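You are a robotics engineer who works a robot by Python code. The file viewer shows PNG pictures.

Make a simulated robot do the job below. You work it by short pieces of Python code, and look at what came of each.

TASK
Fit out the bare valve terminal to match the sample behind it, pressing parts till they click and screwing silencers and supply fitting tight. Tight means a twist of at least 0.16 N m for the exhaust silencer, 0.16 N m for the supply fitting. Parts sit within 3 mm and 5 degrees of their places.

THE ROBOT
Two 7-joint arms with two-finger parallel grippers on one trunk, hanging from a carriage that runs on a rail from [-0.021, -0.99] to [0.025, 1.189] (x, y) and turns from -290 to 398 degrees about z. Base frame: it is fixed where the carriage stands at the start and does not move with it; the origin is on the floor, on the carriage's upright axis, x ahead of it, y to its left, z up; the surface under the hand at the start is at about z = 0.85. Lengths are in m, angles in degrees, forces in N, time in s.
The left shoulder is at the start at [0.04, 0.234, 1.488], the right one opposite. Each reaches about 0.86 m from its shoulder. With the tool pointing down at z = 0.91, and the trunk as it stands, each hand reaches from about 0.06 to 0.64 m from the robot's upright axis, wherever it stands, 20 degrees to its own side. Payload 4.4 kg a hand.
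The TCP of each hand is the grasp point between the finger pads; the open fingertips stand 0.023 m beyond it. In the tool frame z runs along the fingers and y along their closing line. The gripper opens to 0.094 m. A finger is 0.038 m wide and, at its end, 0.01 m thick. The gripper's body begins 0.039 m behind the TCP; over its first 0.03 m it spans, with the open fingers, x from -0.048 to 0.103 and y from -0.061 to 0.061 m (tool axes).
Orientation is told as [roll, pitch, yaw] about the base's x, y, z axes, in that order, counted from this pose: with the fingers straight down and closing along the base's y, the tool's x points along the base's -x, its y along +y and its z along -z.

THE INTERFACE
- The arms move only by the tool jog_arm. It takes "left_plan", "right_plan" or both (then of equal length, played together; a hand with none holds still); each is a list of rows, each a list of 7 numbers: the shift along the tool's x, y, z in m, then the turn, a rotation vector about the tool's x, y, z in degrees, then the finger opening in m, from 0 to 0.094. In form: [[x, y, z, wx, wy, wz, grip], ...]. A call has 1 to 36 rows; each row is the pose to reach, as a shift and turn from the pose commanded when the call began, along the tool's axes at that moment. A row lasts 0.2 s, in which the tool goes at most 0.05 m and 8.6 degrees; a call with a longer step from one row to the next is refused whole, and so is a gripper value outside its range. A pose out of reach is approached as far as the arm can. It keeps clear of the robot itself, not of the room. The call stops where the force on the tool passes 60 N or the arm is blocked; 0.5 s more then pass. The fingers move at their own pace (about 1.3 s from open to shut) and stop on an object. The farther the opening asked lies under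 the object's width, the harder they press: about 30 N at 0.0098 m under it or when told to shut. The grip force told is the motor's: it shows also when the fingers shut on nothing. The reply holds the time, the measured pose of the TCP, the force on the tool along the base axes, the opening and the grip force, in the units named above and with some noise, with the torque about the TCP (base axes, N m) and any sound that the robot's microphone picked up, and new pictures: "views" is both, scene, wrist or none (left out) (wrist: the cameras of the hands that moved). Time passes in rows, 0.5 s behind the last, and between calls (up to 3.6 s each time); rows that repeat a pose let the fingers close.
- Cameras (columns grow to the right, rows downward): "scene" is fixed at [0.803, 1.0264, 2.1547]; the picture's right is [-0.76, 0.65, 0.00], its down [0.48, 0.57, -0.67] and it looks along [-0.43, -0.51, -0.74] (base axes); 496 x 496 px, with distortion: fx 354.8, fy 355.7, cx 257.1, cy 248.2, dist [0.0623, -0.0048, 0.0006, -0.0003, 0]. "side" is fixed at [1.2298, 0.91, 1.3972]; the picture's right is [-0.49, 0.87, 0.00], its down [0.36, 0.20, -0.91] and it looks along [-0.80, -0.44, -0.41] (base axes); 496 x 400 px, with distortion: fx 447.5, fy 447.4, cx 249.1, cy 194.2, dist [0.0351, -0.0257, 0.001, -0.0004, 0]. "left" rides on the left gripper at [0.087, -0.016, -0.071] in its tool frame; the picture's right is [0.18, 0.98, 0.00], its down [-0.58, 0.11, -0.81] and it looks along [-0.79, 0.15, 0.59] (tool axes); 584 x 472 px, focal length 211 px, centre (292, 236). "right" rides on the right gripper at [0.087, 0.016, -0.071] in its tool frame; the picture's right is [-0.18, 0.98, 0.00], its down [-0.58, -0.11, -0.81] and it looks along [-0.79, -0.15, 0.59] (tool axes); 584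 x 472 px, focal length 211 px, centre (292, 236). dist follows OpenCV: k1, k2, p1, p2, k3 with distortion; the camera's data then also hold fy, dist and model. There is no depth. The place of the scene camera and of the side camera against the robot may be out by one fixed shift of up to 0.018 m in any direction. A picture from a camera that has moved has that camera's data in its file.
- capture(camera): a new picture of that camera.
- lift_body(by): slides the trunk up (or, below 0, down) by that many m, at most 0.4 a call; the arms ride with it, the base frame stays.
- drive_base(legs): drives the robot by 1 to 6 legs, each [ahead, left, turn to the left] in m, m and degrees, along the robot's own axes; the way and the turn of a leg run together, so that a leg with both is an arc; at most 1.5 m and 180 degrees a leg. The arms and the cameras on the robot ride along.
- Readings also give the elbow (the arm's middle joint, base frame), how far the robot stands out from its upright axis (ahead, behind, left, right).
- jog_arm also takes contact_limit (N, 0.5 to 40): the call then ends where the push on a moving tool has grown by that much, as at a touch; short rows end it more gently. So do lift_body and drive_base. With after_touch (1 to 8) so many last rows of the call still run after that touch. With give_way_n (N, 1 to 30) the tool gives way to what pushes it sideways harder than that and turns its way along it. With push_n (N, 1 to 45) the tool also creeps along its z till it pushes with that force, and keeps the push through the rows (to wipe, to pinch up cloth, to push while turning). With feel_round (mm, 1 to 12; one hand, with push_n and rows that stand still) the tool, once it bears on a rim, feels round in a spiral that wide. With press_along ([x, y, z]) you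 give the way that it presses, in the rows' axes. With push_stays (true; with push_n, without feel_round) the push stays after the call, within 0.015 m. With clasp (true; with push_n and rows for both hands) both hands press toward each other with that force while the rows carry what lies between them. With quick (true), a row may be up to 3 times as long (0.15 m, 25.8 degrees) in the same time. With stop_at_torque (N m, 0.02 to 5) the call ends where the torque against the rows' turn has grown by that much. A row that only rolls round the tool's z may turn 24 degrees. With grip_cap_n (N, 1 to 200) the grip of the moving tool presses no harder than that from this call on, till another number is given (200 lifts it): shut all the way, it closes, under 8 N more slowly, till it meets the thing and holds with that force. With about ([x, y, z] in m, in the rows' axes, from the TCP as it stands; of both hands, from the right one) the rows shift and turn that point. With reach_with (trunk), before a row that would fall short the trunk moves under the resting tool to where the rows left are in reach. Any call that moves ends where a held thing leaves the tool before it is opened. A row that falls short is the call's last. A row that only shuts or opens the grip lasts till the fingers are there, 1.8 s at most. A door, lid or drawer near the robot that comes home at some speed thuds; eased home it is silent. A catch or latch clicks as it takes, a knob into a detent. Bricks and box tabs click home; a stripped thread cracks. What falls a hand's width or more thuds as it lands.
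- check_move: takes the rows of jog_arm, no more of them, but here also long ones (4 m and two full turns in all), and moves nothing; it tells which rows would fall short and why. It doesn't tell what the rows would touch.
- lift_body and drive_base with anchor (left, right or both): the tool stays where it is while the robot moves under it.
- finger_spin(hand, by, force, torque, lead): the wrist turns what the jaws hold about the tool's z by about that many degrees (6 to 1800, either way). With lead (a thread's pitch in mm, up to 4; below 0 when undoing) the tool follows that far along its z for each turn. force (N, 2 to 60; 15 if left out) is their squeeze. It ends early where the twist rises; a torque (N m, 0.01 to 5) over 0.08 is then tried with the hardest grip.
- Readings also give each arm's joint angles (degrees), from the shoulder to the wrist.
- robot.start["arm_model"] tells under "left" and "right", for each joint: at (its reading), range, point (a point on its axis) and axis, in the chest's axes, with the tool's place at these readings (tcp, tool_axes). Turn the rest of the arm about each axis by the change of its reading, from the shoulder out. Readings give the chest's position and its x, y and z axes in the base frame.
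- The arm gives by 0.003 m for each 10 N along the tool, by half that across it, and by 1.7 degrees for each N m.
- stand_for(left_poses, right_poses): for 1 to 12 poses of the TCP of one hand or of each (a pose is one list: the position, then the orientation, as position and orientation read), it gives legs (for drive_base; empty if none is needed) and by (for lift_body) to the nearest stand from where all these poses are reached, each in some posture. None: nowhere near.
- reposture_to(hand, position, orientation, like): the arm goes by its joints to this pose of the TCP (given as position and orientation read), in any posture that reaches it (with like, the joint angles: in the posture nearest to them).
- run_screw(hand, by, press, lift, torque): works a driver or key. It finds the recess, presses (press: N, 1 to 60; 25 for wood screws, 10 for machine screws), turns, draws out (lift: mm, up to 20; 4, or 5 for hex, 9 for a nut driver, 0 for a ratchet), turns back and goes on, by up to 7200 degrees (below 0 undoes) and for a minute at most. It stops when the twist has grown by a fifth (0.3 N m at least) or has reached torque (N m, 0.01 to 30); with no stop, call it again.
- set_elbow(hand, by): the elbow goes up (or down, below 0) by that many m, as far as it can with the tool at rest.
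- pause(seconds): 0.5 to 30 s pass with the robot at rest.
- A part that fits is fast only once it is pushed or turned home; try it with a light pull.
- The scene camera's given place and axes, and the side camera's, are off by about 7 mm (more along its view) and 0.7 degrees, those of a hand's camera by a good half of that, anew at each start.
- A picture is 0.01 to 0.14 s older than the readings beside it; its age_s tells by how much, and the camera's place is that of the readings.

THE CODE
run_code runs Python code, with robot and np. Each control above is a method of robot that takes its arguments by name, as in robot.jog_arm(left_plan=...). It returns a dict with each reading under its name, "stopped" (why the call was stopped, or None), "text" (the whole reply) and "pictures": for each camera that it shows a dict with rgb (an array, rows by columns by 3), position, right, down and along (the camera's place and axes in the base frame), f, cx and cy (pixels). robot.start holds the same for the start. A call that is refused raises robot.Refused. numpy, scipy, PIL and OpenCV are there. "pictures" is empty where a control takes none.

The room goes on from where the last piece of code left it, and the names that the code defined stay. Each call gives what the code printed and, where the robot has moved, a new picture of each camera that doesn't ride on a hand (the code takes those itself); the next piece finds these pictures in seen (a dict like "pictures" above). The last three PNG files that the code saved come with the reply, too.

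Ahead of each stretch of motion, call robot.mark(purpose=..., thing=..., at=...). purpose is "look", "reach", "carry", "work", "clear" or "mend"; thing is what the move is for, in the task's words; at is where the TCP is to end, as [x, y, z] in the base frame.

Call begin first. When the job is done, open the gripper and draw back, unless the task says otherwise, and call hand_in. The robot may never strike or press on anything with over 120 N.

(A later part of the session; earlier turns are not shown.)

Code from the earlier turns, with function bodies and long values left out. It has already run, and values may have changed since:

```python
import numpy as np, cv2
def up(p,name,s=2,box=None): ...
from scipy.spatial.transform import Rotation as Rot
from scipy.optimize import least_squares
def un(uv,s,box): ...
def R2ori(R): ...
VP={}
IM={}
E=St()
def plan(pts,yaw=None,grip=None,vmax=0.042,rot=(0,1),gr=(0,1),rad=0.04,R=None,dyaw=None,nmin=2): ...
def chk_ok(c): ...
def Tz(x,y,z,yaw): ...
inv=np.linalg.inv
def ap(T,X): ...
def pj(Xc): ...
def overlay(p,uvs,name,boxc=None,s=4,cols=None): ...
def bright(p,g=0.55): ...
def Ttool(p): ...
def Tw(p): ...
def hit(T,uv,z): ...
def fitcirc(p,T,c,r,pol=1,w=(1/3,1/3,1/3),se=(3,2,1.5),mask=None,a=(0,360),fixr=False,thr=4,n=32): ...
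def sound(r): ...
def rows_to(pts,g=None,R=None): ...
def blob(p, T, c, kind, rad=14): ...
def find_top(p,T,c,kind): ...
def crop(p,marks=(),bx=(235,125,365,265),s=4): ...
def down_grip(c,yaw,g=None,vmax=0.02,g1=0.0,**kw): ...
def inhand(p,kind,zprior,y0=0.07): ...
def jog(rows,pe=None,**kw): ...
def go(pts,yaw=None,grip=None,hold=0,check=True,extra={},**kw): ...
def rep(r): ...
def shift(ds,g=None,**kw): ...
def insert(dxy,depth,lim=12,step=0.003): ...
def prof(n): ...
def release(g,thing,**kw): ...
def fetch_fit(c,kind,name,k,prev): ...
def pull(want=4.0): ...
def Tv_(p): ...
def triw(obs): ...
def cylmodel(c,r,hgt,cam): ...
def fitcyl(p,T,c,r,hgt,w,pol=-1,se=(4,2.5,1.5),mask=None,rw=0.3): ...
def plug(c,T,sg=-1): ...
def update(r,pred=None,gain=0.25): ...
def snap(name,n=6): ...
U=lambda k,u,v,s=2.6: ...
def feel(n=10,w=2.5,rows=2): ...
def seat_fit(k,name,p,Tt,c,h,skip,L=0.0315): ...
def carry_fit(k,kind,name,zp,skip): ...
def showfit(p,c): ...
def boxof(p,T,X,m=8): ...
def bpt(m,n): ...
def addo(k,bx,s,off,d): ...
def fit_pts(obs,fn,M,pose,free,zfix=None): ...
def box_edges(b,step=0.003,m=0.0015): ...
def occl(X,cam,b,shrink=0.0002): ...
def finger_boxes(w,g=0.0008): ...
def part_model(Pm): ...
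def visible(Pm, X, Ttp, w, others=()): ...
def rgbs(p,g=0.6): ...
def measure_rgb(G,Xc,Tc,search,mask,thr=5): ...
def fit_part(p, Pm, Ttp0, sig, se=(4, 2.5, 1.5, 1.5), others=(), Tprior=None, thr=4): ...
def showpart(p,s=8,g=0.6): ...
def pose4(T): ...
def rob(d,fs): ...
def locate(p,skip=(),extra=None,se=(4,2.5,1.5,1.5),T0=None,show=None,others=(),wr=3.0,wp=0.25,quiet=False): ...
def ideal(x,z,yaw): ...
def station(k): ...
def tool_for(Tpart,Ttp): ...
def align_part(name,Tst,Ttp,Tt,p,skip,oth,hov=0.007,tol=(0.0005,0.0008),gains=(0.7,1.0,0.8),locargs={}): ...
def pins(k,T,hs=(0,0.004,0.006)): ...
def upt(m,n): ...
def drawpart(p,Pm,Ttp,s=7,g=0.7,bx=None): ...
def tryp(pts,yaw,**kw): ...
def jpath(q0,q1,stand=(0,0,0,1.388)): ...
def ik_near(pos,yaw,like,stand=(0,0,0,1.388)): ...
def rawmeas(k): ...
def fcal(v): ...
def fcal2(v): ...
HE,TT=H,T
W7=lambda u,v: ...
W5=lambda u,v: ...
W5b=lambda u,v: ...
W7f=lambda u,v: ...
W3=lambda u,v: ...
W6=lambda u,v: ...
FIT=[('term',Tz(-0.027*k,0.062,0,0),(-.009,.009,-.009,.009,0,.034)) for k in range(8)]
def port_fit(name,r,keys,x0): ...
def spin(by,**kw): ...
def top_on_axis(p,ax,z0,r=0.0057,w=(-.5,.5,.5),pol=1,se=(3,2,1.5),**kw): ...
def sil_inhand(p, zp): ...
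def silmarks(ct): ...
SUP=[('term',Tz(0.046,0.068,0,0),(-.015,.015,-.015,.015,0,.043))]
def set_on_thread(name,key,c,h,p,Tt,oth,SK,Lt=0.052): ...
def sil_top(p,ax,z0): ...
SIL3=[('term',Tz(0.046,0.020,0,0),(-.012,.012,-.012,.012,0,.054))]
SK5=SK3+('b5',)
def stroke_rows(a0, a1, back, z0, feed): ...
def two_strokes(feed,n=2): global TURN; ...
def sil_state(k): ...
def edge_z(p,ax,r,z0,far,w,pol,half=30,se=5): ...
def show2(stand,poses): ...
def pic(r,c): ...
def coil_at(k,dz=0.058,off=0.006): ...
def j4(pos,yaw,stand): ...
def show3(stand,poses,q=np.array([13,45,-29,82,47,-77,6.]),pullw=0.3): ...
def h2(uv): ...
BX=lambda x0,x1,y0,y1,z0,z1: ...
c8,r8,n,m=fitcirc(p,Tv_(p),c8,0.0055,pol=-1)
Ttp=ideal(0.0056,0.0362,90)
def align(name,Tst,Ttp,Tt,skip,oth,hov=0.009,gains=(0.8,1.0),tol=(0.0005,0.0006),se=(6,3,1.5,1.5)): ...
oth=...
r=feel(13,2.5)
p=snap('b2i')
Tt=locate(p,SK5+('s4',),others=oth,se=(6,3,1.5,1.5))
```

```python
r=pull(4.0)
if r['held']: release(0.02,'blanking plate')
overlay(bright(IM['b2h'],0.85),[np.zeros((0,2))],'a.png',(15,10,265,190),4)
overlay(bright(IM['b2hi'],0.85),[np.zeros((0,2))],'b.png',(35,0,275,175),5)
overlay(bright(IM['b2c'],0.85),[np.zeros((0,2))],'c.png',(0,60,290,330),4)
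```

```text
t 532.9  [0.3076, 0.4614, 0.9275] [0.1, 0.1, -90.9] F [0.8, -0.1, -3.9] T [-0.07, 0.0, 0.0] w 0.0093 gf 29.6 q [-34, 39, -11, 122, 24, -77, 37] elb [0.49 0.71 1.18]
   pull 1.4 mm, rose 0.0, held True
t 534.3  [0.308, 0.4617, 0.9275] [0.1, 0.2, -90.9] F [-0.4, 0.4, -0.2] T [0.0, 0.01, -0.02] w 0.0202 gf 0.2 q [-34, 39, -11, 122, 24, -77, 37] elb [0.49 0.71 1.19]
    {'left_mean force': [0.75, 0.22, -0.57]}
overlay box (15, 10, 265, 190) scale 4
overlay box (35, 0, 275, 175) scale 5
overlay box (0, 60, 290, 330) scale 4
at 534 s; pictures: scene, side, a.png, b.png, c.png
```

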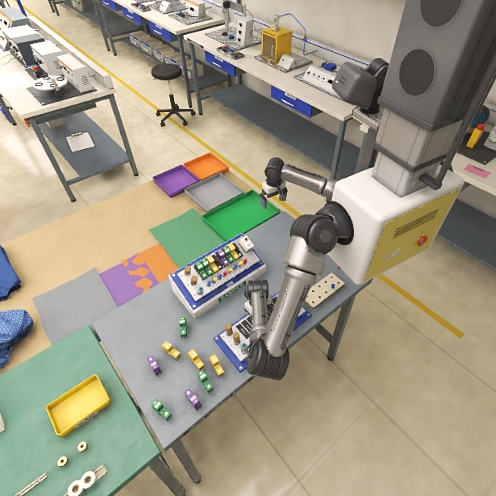

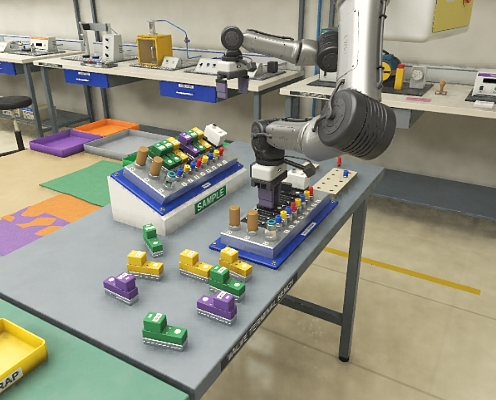

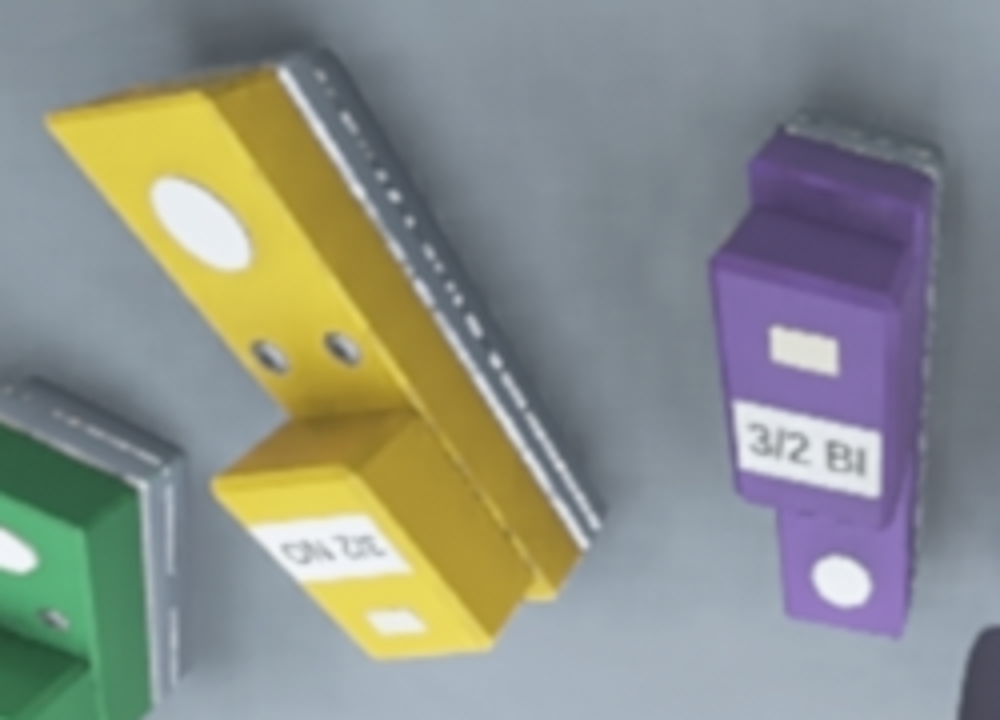

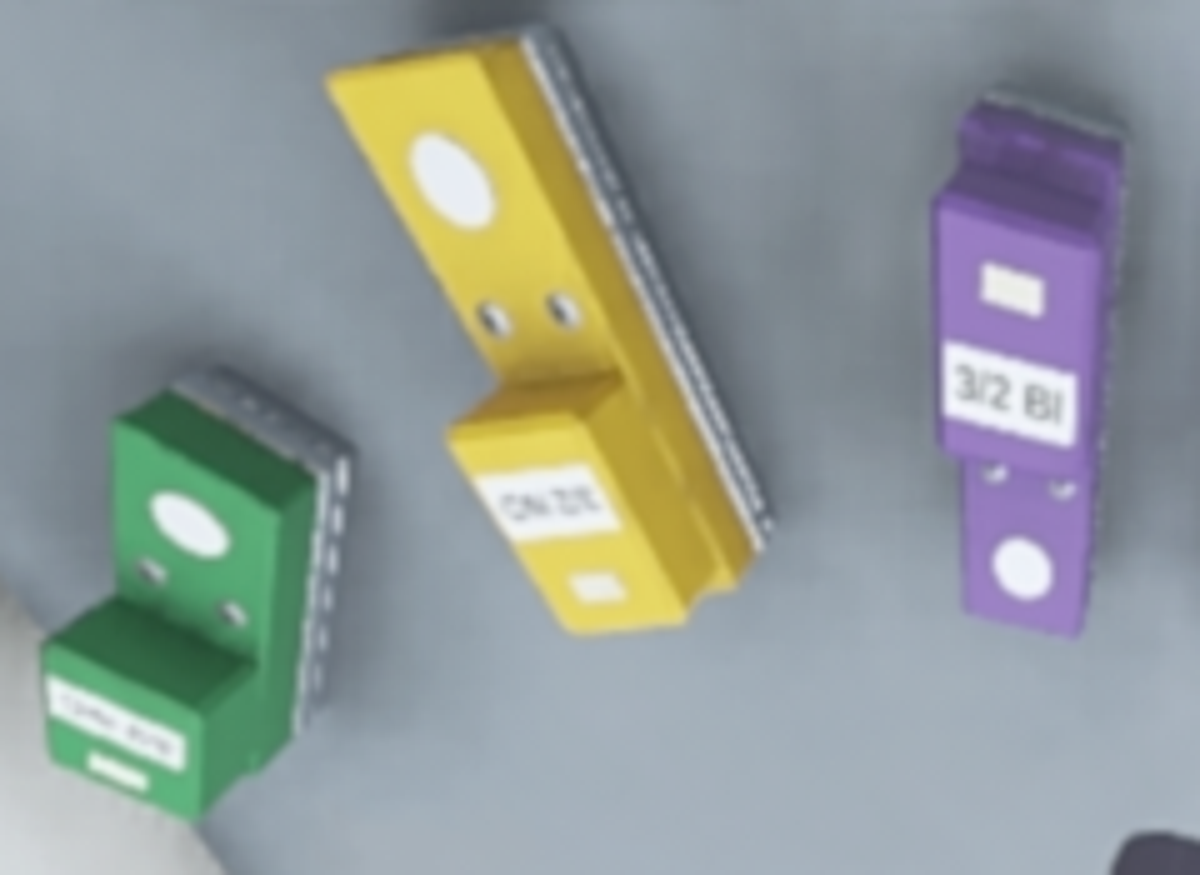

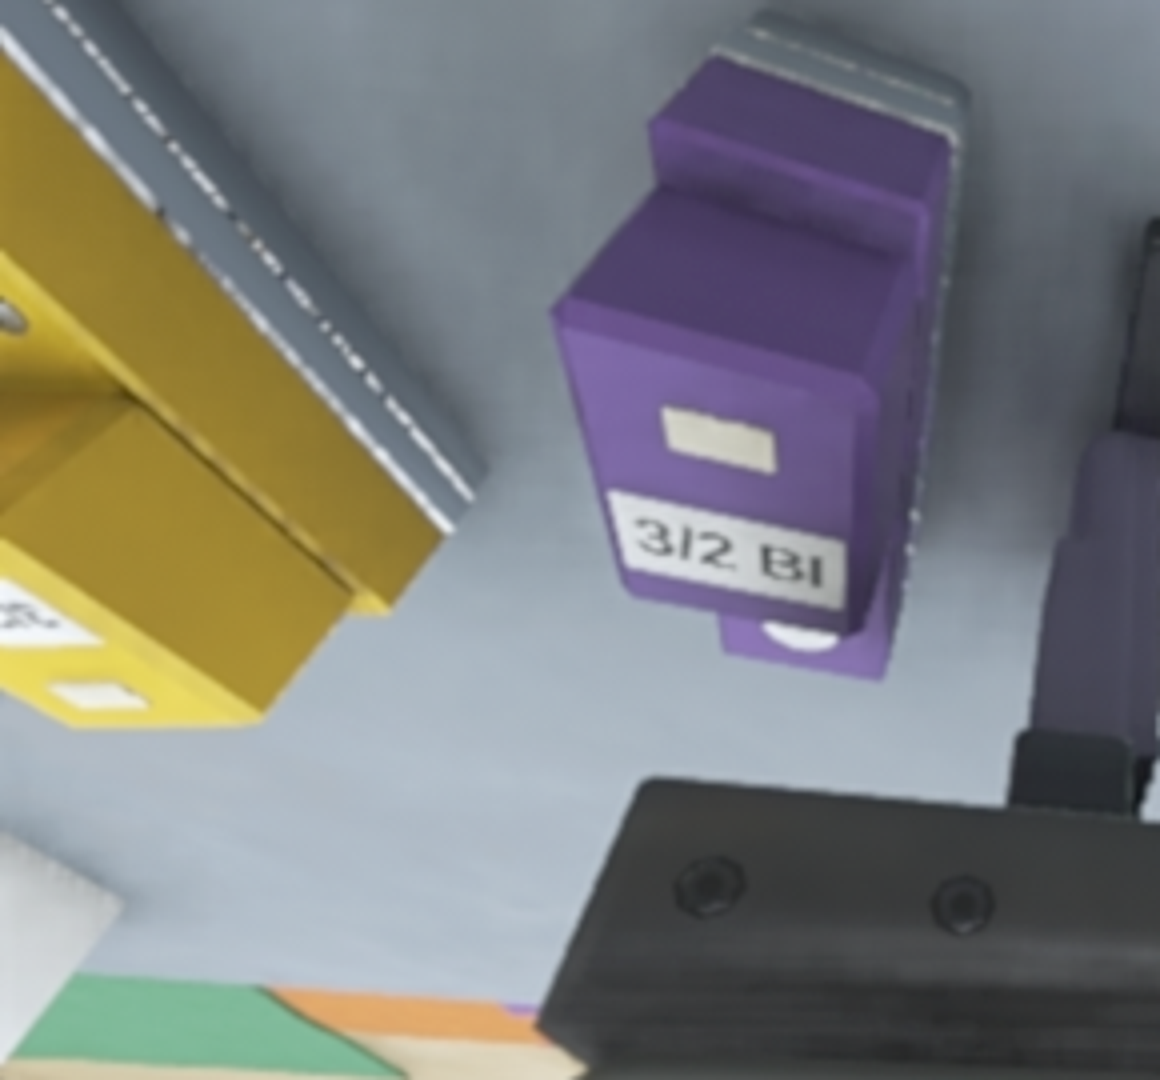

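```python
VM=dict(bw=11.,bl=35.,h0=10.,h1=32.,h2=55.,cw=10.5,c0=-29.,c1=-1.,dy=22.,ly=-22.)
def vpt(m,n):
    s=1 if '+' in n else -1; k=n[:-1] if n[-1] in '+-' else n
    return np.array({'tf':(s*m['bw'],m['bl'],m['h1']),'tr':(s*m['bw'],-m['bl'],m['h1']),'bf':(s*m['bw'],m['bl'],m['h0']),'br':(s*m['bw'],-m['bl'],m['h0']),'gr':(s*(m['bw']+.3),-m['bl']-.3,0),
      'dot':(0,m['dy'],m['h1']+0.2),'led':(0,m['ly'],m['h2']+0.2),'cf':(s*m['cw'],m['c1'],m['h2']-1),'cr':(s*m['cw'],m['c0'],m['h2']-1),'df':(s*m['cw'],m['c1'],m['h1']),'dr':(s*m['cw'],m['c0'],m['h1'])}[k])/1000
VO=[]
def addv(k,bx,s,v,d):
    for n,uv in d.items(): VO.append((k,v,n,un(uv,s,bx)))
addv('b2h',(15,10),4,'y1',{'tf-':(47,118),'tf+':(210,94),'bf+':(277,68),'tr+':(553,598),'br+':(585,549),'gr+':(606,517),'dot':(201,223),'cf-':(212,484),'cf+':(355,470),'cr-':(374,659),'cr+':(493,650),'df+':(418,411),'led':(396,622)})
addv('b2h',(15,10),4,'p1',{'dot':(841,581),'tf+':(787,616),'tf-':(903,638),'tr+':(751,163),'tr-':(921,205),'br+':(783,128),'br-':(934,177),'cr+':(712,262),'cr-':(896,303),'cf+':(735,497),'cf-':(888,530),'led':(804,351)})
addv('b2c',(0,60),4,'p1',{'tr+':(650,125),'tr-':(928,211),'br+':(714,57),'br-':(951,141),'gr+':(757,12),'gr-':(968,92),'dr+':(661,188),'dr-':(912,264),'cr+':(553,312),'cr-':(875,388),'cf+':(622,592),'cf-':(862,632),'tf+':(722,653),'tf-':(885,680),'led':(719,439)})
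addv('b2c',(0,60),4,'y1',{'tr+':(390,612),'br+':(447,532),'gr+':(488,468),'df+':(130,397),'dr+':(355,595),'cr+':(262,718),'led':(98,695)})
addv('b2hi',(35,0),5,'y1',{'tf-':(326,78),'tf+':(480,53),'dot':(453,181),'cf-':(446,433),'cf+':(583,415),'cr-':(570,633),'cr+':(688,622),'tr+':(735,588),'led':(598,587)})
addv('b2hi',(35,0),5,'p1',{'dot':(1023,568),'tf+':(965,612),'tf-':(1080,636),'led':(1012,290),'tr+':(961,128),'tr-':(1117,165)})
addv('b2hi',(35,0),5,'g1',{'dot':(190,524),'tf-':(114,418),'tf+':(281,514),'cf-':(44,648),'cf+':(203,710),'cr-':(50,762),'cr+':(197,822),'led':(118,772)})
addv('d1',(0,0),2,'g1',{'dot':(693,97),'led':(631,190)}); addv('d1',(0,0),2,'p1',{'dot':(965,114)}); addv('d1',(0,0),2,'y1',{'led':(863,113)})
vs=['y1','p1','g1']; ks=['b2h','b2c','b2hi','d1']; names=list(VM)
P0={v:np.r_[VP[v][0][:2]+0.016*np.array([-np.sin(np.radians(VP[v][1])),np.cos(np.radians(VP[v][1]))]),VP[v][1]] for v in vs}
def f(x):
    m={n:VM[n]+x[i] for i,n in enumerate(names)}; a=len(names); out=[]
    for k,v,n,uv in VO:
        j=a+3*vs.index(v); Tp=Tz(P0[v][0]+x[j]/1000,P0[v][1]+x[j+1]/1000,0.851+x[-1]/1000,P0[v][2]+x[j+2]); j=a+9+3*ks.index(k); T=Tw(IM[k]).copy(); T[:3,3]+=x[j:j+3]/1000
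        out+=list(pj(ap(inv(T)@Tp,vpt(m,n)))[0]-uv)
    return np.r_[out,x[a+9:-1]*1.0,x[-1]*1.0]
s=least_squares(f,np.zeros(len(names)+9+12+1),loss='soft_l1',f_scale=0.5); x=s.x; a=len(names)
VM1={n:round(VM[n]+x[i],2) for i,n in enumerate(names)}; print(VM1,'rms',np.sqrt(np.mean(s.fun[:2*len(VO)]**2)),x[a+9:].round(1))
VPOSE={v:np.r_[P0[v][:2]+x[a+3*i:a+3*i+2]/1000,P0[v][2]+x[a+3*i+2]] for i,v in enumerate(vs)}; print(VPOSE,P0)
```

```text
{'bw': np.float64(11.03), 'bl': np.float64(35.39), 'h0': np.float64(12.83), 'h1': np.float64(29.49), 'h2': np.float64(51.59), 'cw': np.float64(10.92), 'c0': np.float64(-31.09), 'c1': np.float64(-0.93), 'dy': np.float64(23.9), 'ly': np.float64(-23.96)} rms 0.7778286124784081 [ 0.9 -0.1  0.1  0.2  0.1  0.2 -0.5  0.7 -0.2 -0.3 -0.8 -0.3  0.2]
{'y1': array([ 0.6422,  0.3432, 14.434 ]), 'p1': array([  0.7188,   0.3483, 175.8158]), 'g1': array([  0.5543,   0.2877, -31.725 ])} {'y1': array([ 0.6468,  0.3383, 13.553 ]), 'p1': array([  0.7244,   0.3488, 177.1466]), 'g1': array([  0.5592,   0.2844, -32.1957])}
at 534 s; pictures: none, as the robot has not moved
```

```python
VMOD={'boxes':[BX(-11.3,11.3,-35.6,35.6,0,11.5),BX(-11.1,11.1,-35.4,35.4,11.5,29.8),BX(-10.9,10.9,-31,-1,29.8,51.2)],'circles':[((0,0.0239,0.030),0.0053)]}
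def vinit(v):
    if v in VPOSE: return Tz(VPOSE[v][0],VPOSE[v][1],0.851,VPOSE[v][2])
    th=VP[v][1]; c=VP[v][0][:2]+[-0.005,0.004]+0.016*np.array([-np.sin(np.radians(th)),np.cos(np.radians(th))]); return Tz(c[0],c[1],0.851,th)
GP=np.array([0.0055,-0.016,0.0575])
def vyaw(T): return (pose4(T)[5]-180+270)%360-270
Tv0=vinit('y3'); g=ap(Tv0,GP); hv=g+[0,0,0.042]; print(g,vyaw(Tv0))
pts=[[E.p[0],E.p[1],0.995],[0.47,0.48,0.995],hv]
print(tryp(pts,vyaw(Tv0),grip=0.046,rot=(0.12,0.97),gr=(0.2,0.9),rad=0.03))
```

```text
[0.5487 0.4867 0.9085] -188.66
(17, 'every row is in reach')
at 534 s; pictures: scene, side
```

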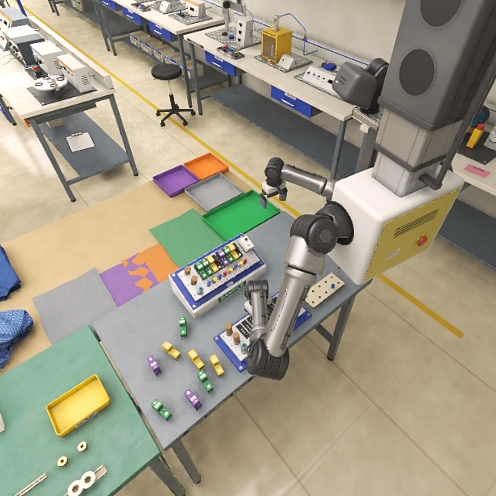

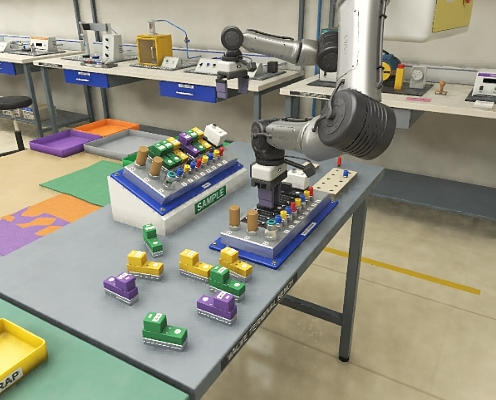

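```python
robot.mark(purpose='reach',thing='yellow valve',at=[float(v) for v in g])
r=go(pts,vyaw(Tv0),grip=0.046,rot=(0.12,0.97),gr=(0.2,0.9),rad=0.03)
p=snap('y3h'); up(p,'a.png',2)
Tq=fit_part(p,VMOD,inv(Ttool(p))@Tv0,[4,4,0.7,.3,.3,4],se=(8,5,3,1.5,1.5)); Tv1=Ttool(p)@Tq; print(pose4(Tv1)); showpart(p,6,0.8).save('b.png')
```

```text
t 538.5  [0.5487, 0.4861, 0.9476] [0.3, -0.3, 171.4] F [1.0, 0.0, 0.3] T [-0.01, 0.01, 0.0] w 0.0464 gf 0.0 q [-62, 54, 20, 104, 56, -52, -88] elb [0.57 0.73 1.32]
   rows 17 meas-target mm [-0.  -0.6 -2.9]
part fit n 169 of 209 med 0.39 dev [ 0.    1.04 -0.17 -0.09  0.17  1.46]
[545.86 504.32 850.83  -0.09   0.17  -7.21]
overlay box (202, 100, 332, 207) scale 6
at 539 s; pictures: scene, side, a.png, b.png
```

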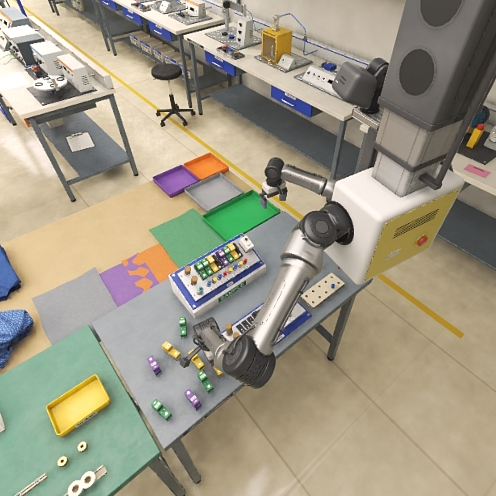

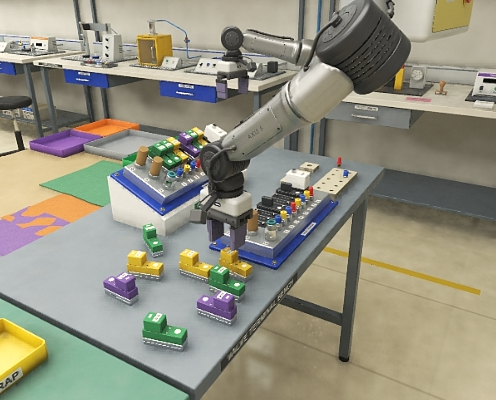

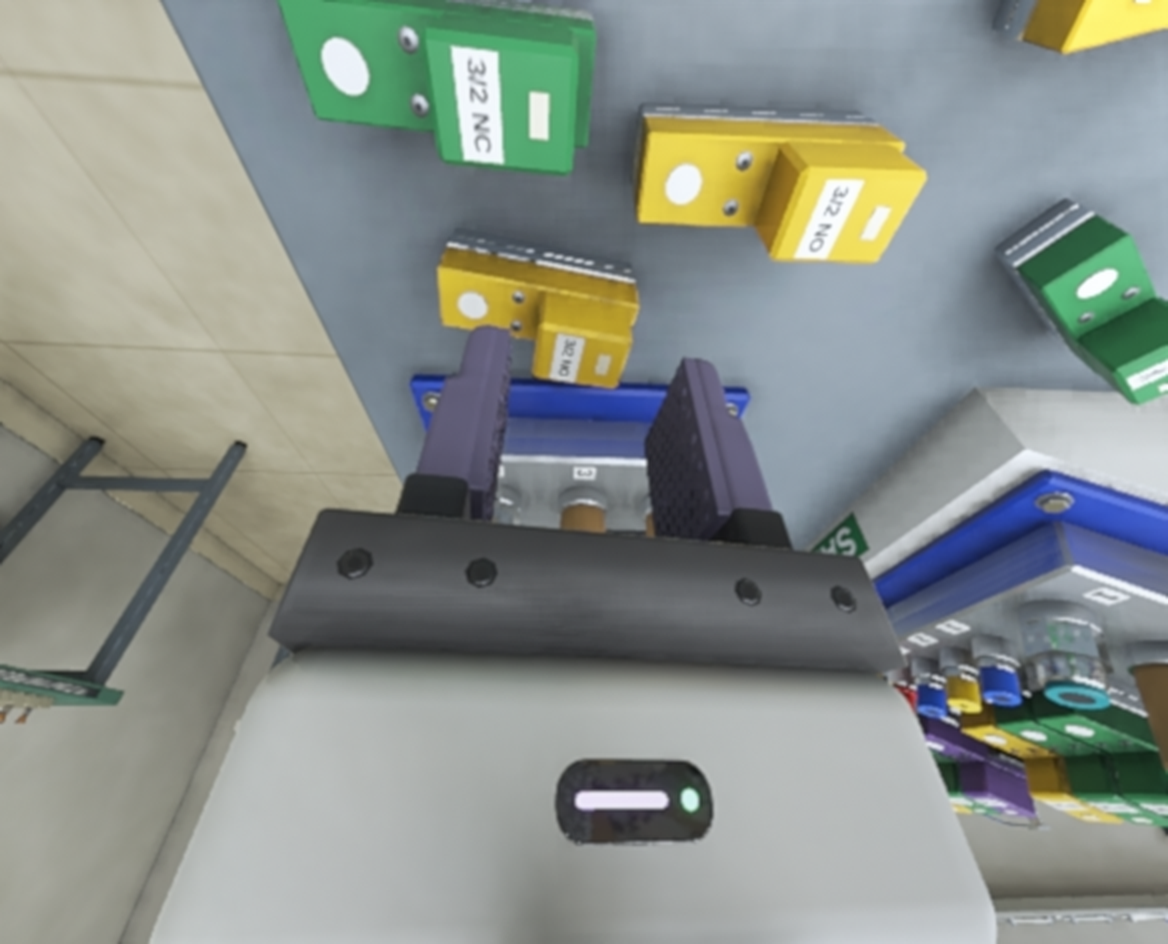

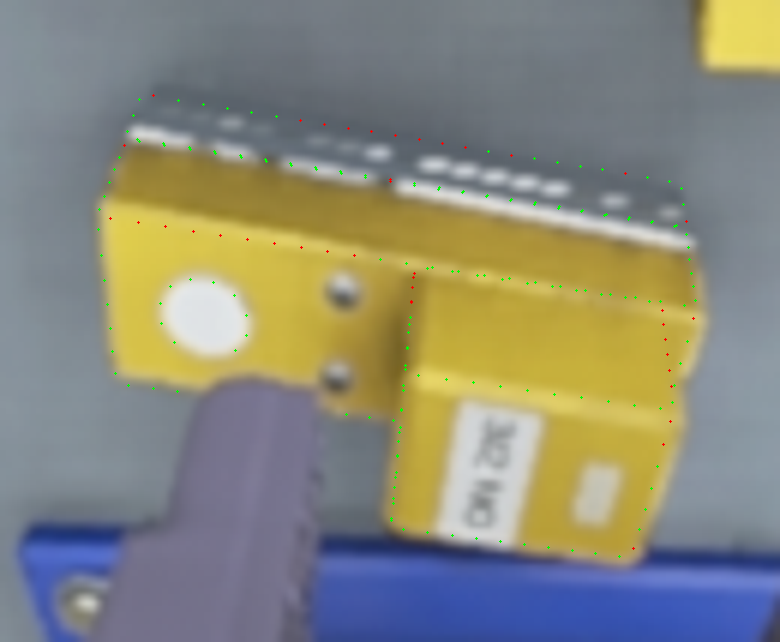

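```python
def blob(p,uv,R=9,chan=2):
    a=p['rgb'].astype(float); g=a.min(2); u0,v0=int(round(uv[0])),int(round(uv[1]))
    from scipy import ndimage as ni
    y0,x0=max(0,v0-R),max(0,u0-R); w=g[y0:v0+R+1,x0:u0+R+1]; hi=g[v0-1:v0+2,u0-1:u0+2].mean(); lo=np.percentile(w,25)
    lab,n=ni.label(w>(hi+lo)/2); m=ni.binary_dilation(lab==lab[v0-y0,u0-x0],iterations=2); wt=np.clip((w-lo)/(hi-lo),0,1)*m; wt=np.where(wt>0.15,wt,0)
    yy,xx=np.mgrid[:w.shape[0],:w.shape[1]]; return np.array([(wt*xx).sum()/wt.sum()+x0,(wt*yy).sum()/wt.sum()+y0])
def vpose(p,d,l,R=16):
    T=Tw(p); D=hit(T,blob(p,d,R),0.881); L_=hit(T,blob(p,l,R),0.9028); v=D-L_; th=np.degrees(np.arctan2(-v[0],v[1])); c=(D+L_)/2
    print('dot',D.round(4),'led',L_.round(4),'dist',round(np.hypot(*v[:2])*1000,1),'yaw',round(th,1)); return np.r_[c[:2],th]
VPOSE['g2']=vpose(p,h2((345,66)),h2((539,115)),20); VPOSE['y2']=vpose(p,h2((684,183)),h2((875,223))); VPOSE['y3']=vpose(p,h2((472,305)),h2((604,365)),10)
Tv1=Tz(0.5459,0.5042,0.851,-8.0); print(VPOSE['y3'])
def vgrip(Tv1,p,thing,yaw=None):
    c=ap(Tv1,GP); robot.mark(purpose='reach',thing=thing,at=[float(v) for v in c]); E.p=p['tcp'].copy(); print('to go',((c-E.p)*1000).round(1))
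    rows,pe,_=plan([c+[0,0,0.022],c],vyaw(Tv1) if yaw is None else yaw,None,vmax=0.018,rot=(0,0.5),rad=0.01)
    ck=robot.check_move(left_plan=rows); assert chk_ok(ck),ck['text']
    return jog(rows+[rows[-1][:6]+[0.0]],pe)
r=vgrip(Tv1,p,'yellow valve')
p=snap('y3c'); crop(p,bx=(190,80,400,280),s=5).save('a.png')
```

```text
dot [0.6128 0.5476 0.881 ] led [0.6104 0.4994 0.9028] dist 48.3 yaw -2.9
dot [0.5909 0.4592 0.881 ] led [0.5912 0.4109 0.9028] dist 48.4 yaw 0.3
dot [0.5496 0.5277 0.881 ] led [0.5419 0.4801 0.9028] dist 48.3 yaw -9.3
[ 0.5457  0.5039 -9.2534]
to go [  0.    0.9 -39.9]
t 540.6  [0.5478, 0.4861, 0.9086] [0.3, -0.1, 171.8] F [0.6, 0.4, -0.1] T [0.02, 0.01, -0.02] w 0.0311 gf 30.1 q [-54, 49, 14, 98, 53, -52, -92] elb [0.55 0.73 1.28]
overlay box (190, 80, 400, 280) scale 5
at 541 s; pictures: scene, side, a.png
```

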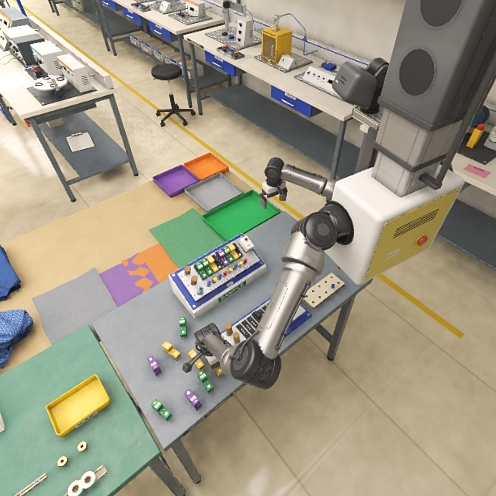

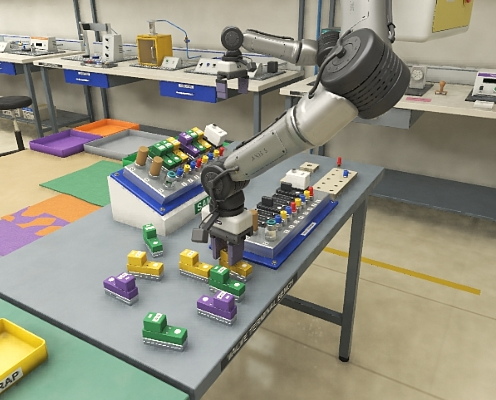

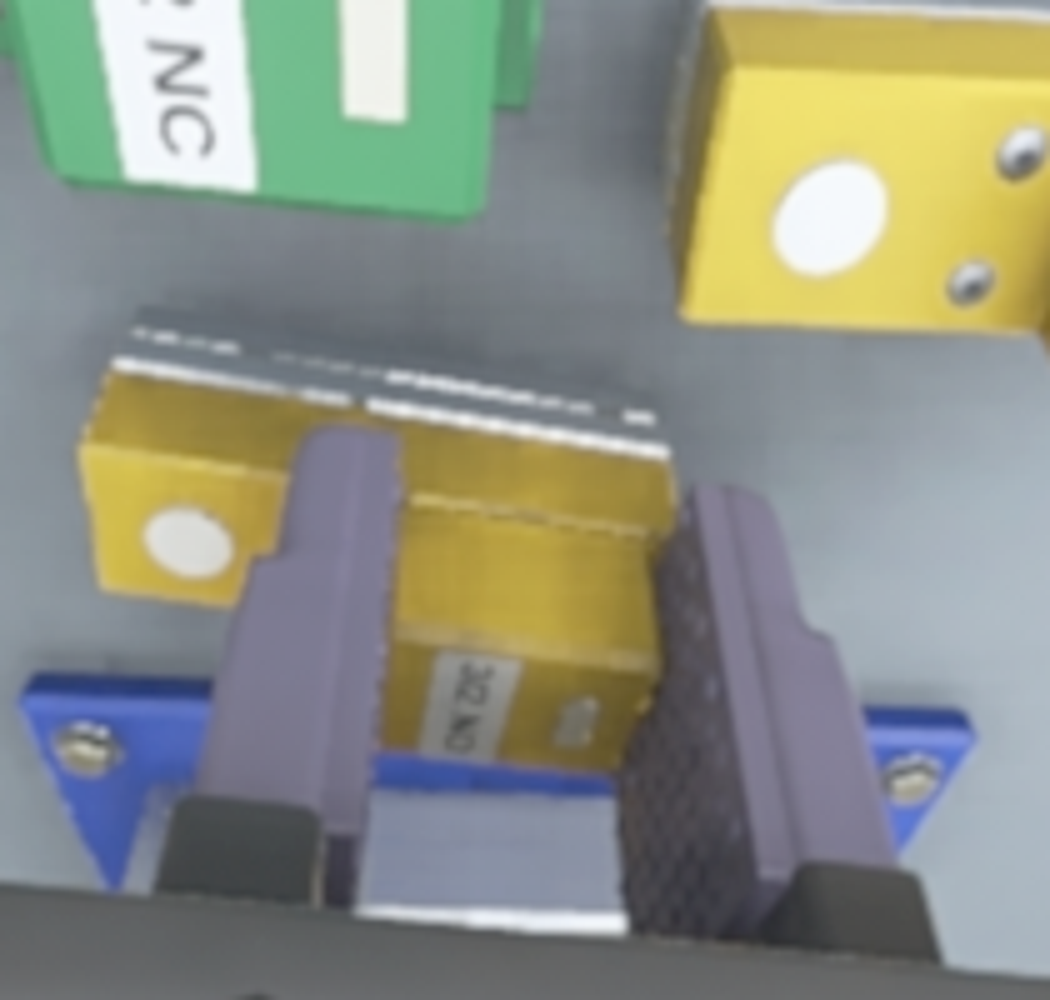

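```python
def inhand(p,zb,d0=(227.3,188),hd=0.0310):
    u=blob(p,d0,14); D=hit(HE,u,zb-hd); print('dot px',u.round(2),'dot in tool',(D*1000).round(2)); 
    T=ideal(D[0],zb,0); T[1,3]=D[1]+0.024; return T
zb=p['tcp'][2]-0.8503; print(zb); Ttp=inhand(p,zb); print(pose4(Ttp),ap(Ttp,np.array([0,0.024,0.031])))
Tq=fit_part(p,VMOD,Ttp,[2,2,1,1,1,1]); print(pose4(Tq)); showpart(p,7,0.8).save('a.png')
def vcarry(k,Ttp,via,name,hov=0.017,dyaw=None,rot=(0.15,0.85),run=True):
    Tg=station(k)@inv(Ttp); g=Tg[:3,3]+[0,0,hov]; yw=R2ori(Tg[:3,:3])[2]
    pts=[[E.p[0],E.p[1],via[0][2]]]+via[1:]+[g+[0.004,0,0.03],g]
    if not run: return tryp(pts,yw,rad=0.035,dyaw=dyaw,rot=rot)
    robot.mark(purpose='carry',thing=name,at=[float(v) for v in Tg[:3,3]])
    return go(pts,yw,rad=0.035,dyaw=dyaw,rot=rot)
print(vcarry(7,Ttp,[[0,0,1.025],[0.39,0.455,1.022],[0.27,0.453,1.01]],'yellow valve',run=False))
```

```text
0.058039995856593474
dot px [227.06 187.97] dot in tool [ -4.45 -40.2   27.04]
[ -4.45 -16.2   58.04 180.     0.     0.  ] [-0.0044 -0.0402  0.027 ]
part fit n 151 of 163 med 0.25 dev [-2.75  0.09  0.68  0.49  3.45 -0.26]
[  -7.2   -16.29   57.36 -179.51   -3.45    0.25]
overlay box (191, 129, 338, 250) scale 7
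(14, 'every row is in reach')
at 541 s; pictures: scene, side, a.png
```

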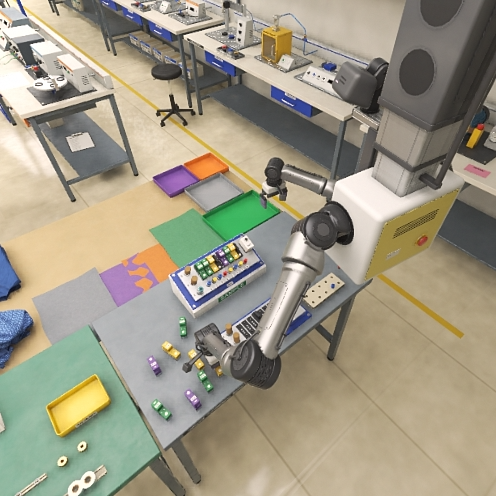

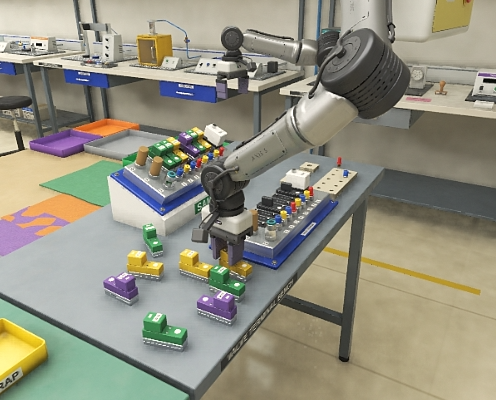

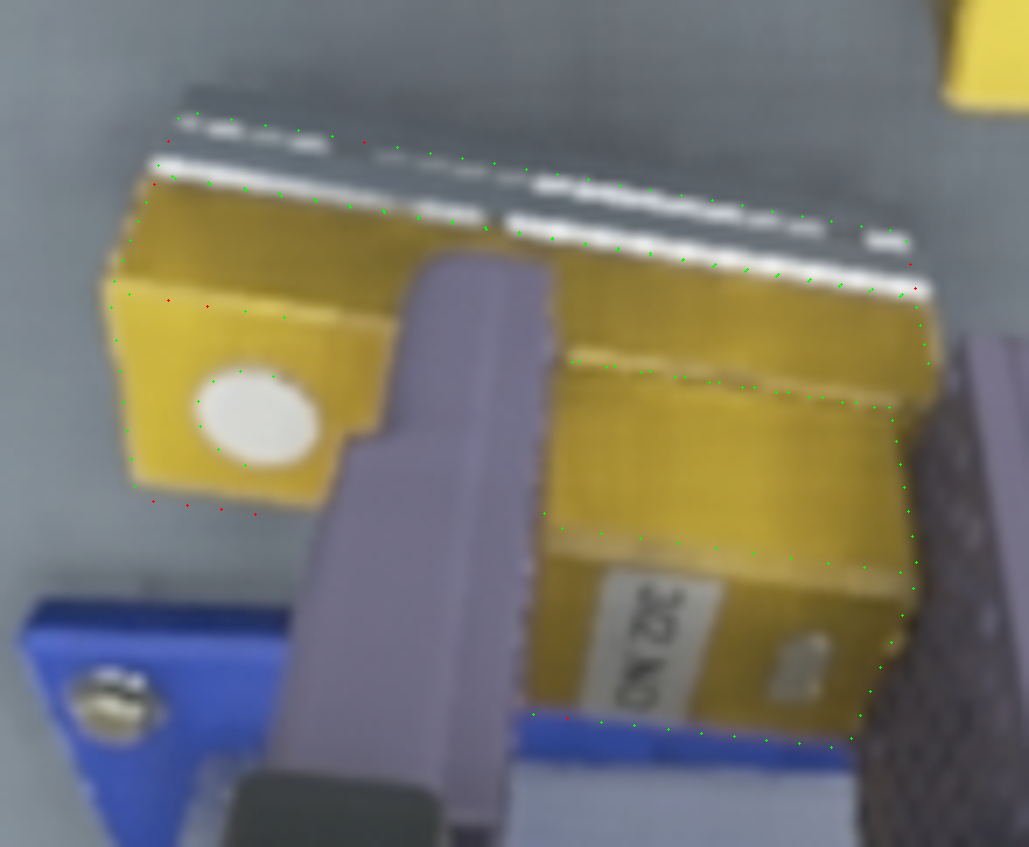

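```python
r=vcarry(7,Ttp,[[0,0,1.025],[0.39,0.455,1.022],[0.27,0.453,1.01]],'yellow valve')
p=snap('y3s'); up(p,'a.png',2)
def occ_all(valves,Ttp=None):
    o=FIT+SUP+SIL3+[('term',Tz(0.046,-0.028,0,0),BX(-12,12,-12,12,0,55))]
    for k in (4,8): o+=[('term',Tz(-0.027*(k-1),0,0,0),BX(-12,12,-37,37,0,12)),('term',Tz(-0.027*(k-1),0,0,0),BX(-5,5,-25,5,0,32))]
    for k in valves: o+=[('term',Tz(-0.027*(k-1),0,0,0),BX(-12,12,-37,37,0,31)),('term',Tz(-0.027*(k-1),0,0,0),BX(-12,12,-32,0,0,53))]
    if Ttp is not None: o+=[('tool',Ttp,BX(-12.5,12.5,-37,37,-1,31)),('tool',Ttp,BX(-12,12,-32,0,0,53))]
    return o
oth=occ_all([],Ttp); sk=SK5+('s4',)
Tt=locate(p,sk,others=oth,se=(10,6,3,1.5,1.5),show='b.png'); Ttp2=inhand(p,zb); print(pose4(inv(station(7))@Tt@Ttp2))
```

```text
t 543.8  [0.2304, 0.4513, 0.9671] [-0.2, -0.2, 178.9] F [0.5, 0.0, -1.1] T [-0.01, 0.02, 0.03] w 0.0311 gf 30.5 q [-29, 23, -11, 129, 14, -95, -58] elb [0.4  0.73 1.13]
   rows 14 meas-target mm [ 0.2 -1.2  1.7]
locate n 106 med 0.114 bias -0.3 tcp vis [229.34 452.22 966.58] [ -0.18  -0.28 178.89] vis-read [-1.  -0.7 -0.1] [ 0.02 -0.05 -0.  ]
overlay box (198, 13, 360, 163) scale 4
dot px [227.05 187.86] dot in tool [ -4.36 -40.21  27.04]
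[-1.07 -0.08 18.29  0.18  0.28  0.06]
at 544 s; pictures: scene, side, a.png, b.png
```

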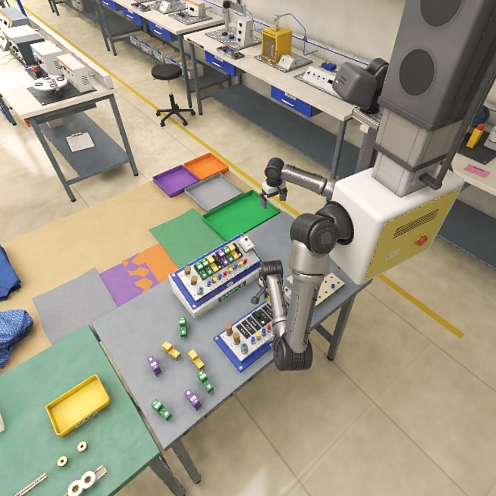

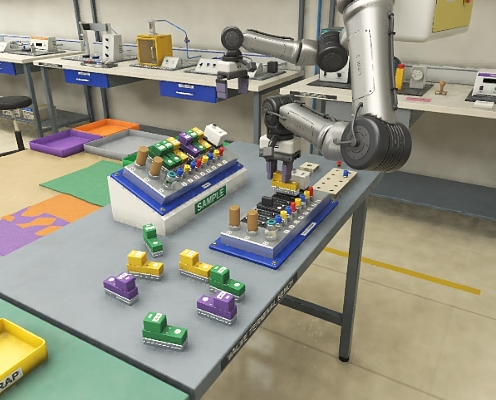

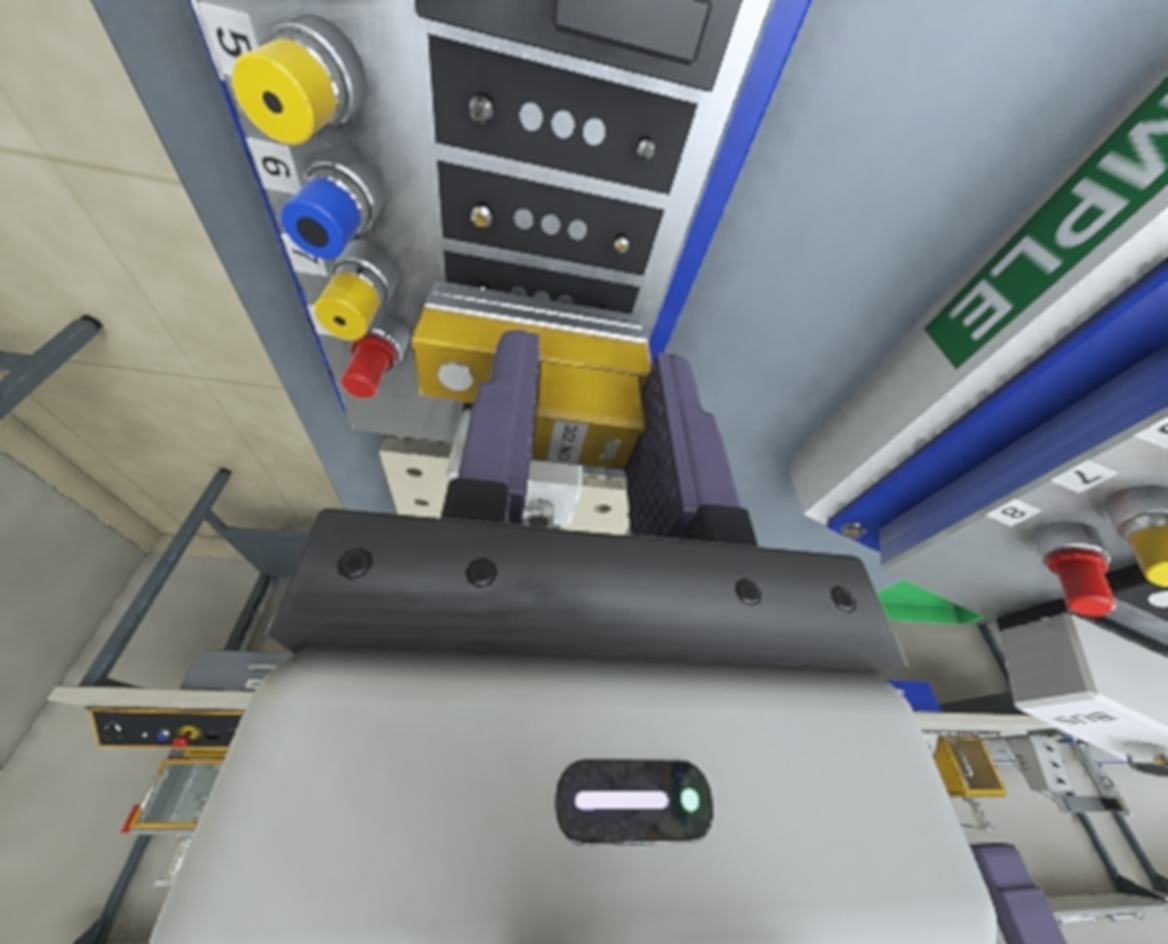

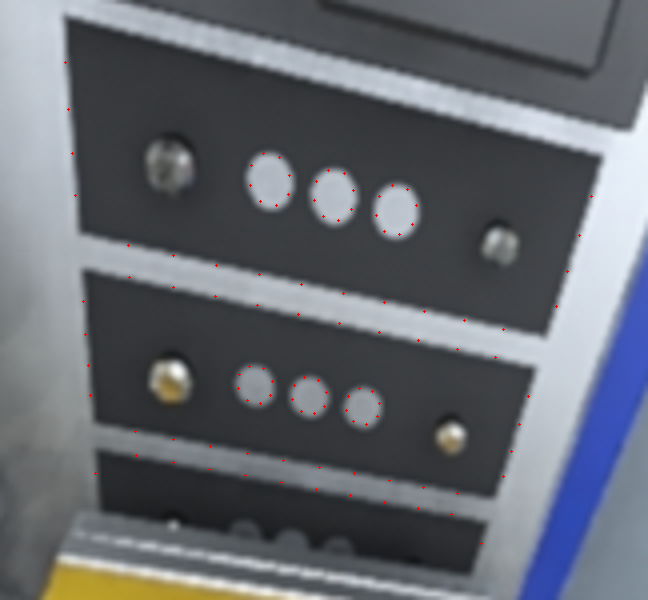

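```python
Ttp=Ttp2
p,Tt=align('y3',station(7),Ttp,Tt,sk,oth,hov=0.009,gains=(0.8,1.0),tol=(0.0005,0.0007))
crop(p,bx=(190,80,360,250),s=6).save('a.png')
```

```text
part in station [-1.07 -0.08 18.29  0.18  0.28  0.06]
t 544.7  [0.2308, 0.451, 0.9575] [-0.3, -0.2, 178.9] F [0.2, 0.0, -1.6] T [-0.01, -0.01, 0.01] w 0.0311 gf 29.6 q [-29, 23, -11, 127, 14, -93, -58] elb [0.4  0.73 1.13]
locate n 104 med 0.095 bias -0.3 tcp vis [230.43 452.05 957.62] [ -0.26  -0.23 178.87] vis-read [-0.1 -0.2 -0. ] [ 0.01 -0.03 -0.01]
part in station [ 0.08 -0.15  9.35  0.26  0.23  0.04]
overlay box (190, 80, 360, 250) scale 6
at 545 s; pictures: scene, side, a.png
```

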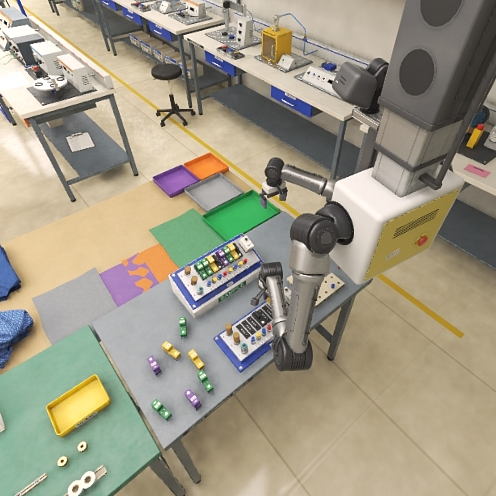

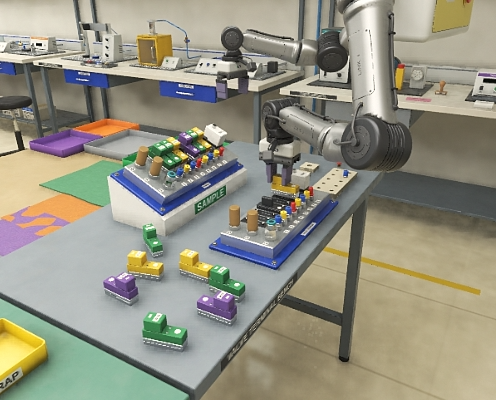

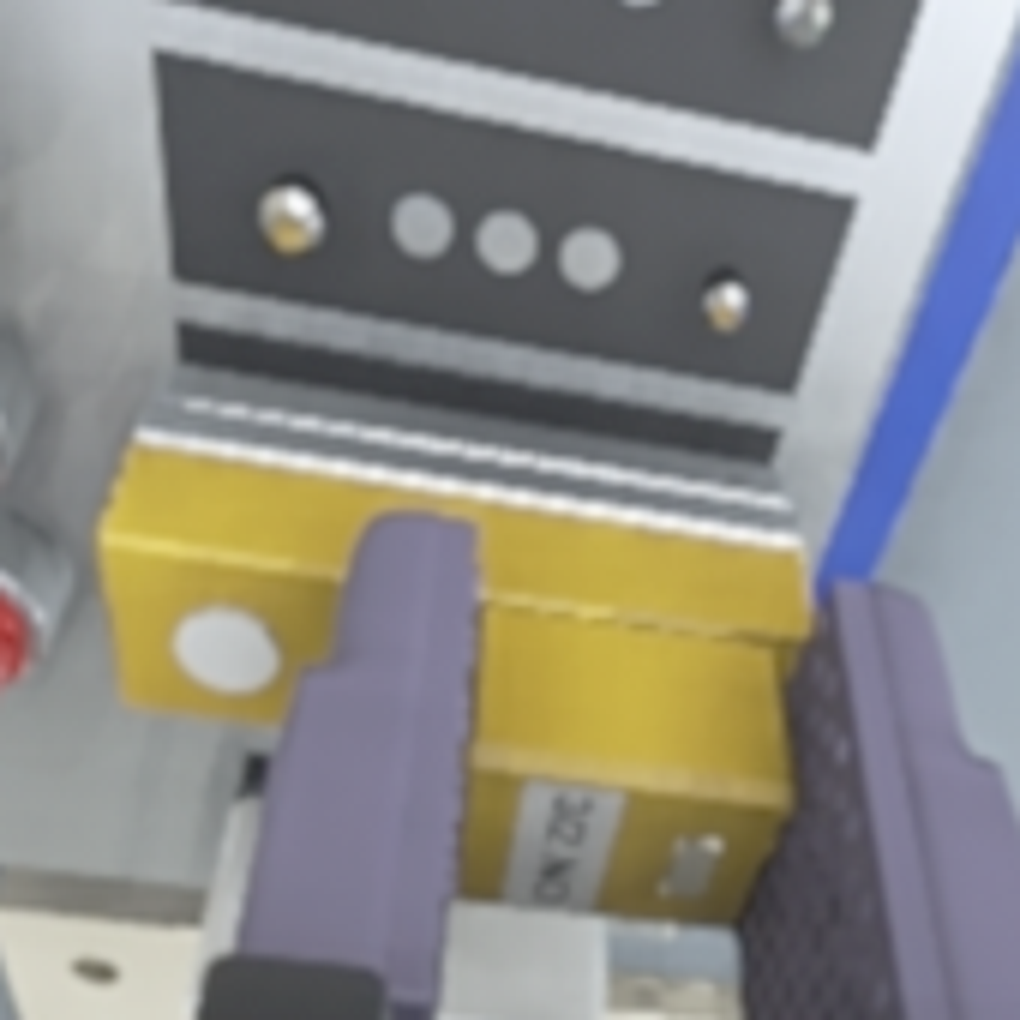

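```python
for uv in [(180,366),(770,467)]: print((ap(inv(Ttp),hit(HE,un(uv,6,(190,80)),zb))*1000).round(1))
def vpress(k,name,thing,n=13):
    robot.mark(purpose='work',thing=thing,at=[float(E.p[0]),float(E.p[1]),float(E.p[2]-0.009)])
    r=feel(n,2.5)
    p=snap(name+'i'); Tt=locate(p,sk,others=oth,se=(6,3,1.5,1.5)); T2=inhand(p,zb); print('part in station',pose4(inv(station(k))@Tt@T2))
    crop(p,bx=(190,80,360,250),s=6).save('a.png'); return r,p,Tt
r,p,Tt=vpress(7,'y3','yellow valve')
```

```text
[11.6 33.5  0. ]
[ 11.7 -33.1   0. ]
t 547.0 STOP stopped in row 2 (left hand): it sank and bears again, or is held from two sides; the commanded pose is now the measured one [0.2316, 0.4506, 0.9502] [-0.1, -0.2, 178.8] F [0.9, 0.1, 0.6] T [-0.05, 0.02, 0.02] w 0.0311 gf 29.9 q [-29, 23, -12, 126, 14, -92, -58] elb [0.4  0.73 1.13]
    {'left_mean force': [0.0, 1.25, 4.64], 'the left tool went since the first touch': [0.0001, 0.0006, -0.0007], 'heard': 'snap', 'stopped in row 2 (left hand)': 'it sank and bears again, or is held from two sides; the commanded pose is now the measured one'}
locate n 94 med 0.11 bias -0.39 tcp vis [230.51 452.71 949.53] [ -0.09  -0.22 178.82] vis-read [-0.7  0.4  0.2] [-0.01 -0.03  0.05]
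dot px [227.06 187.73] dot in tool [ -4.25 -40.19  27.04]
part in station [ 0.29  0.34  1.21  0.09  0.22 -0.02]
overlay box (190, 80, 360, 250) scale 6
at 547 s; pictures: scene, side, a.png
```

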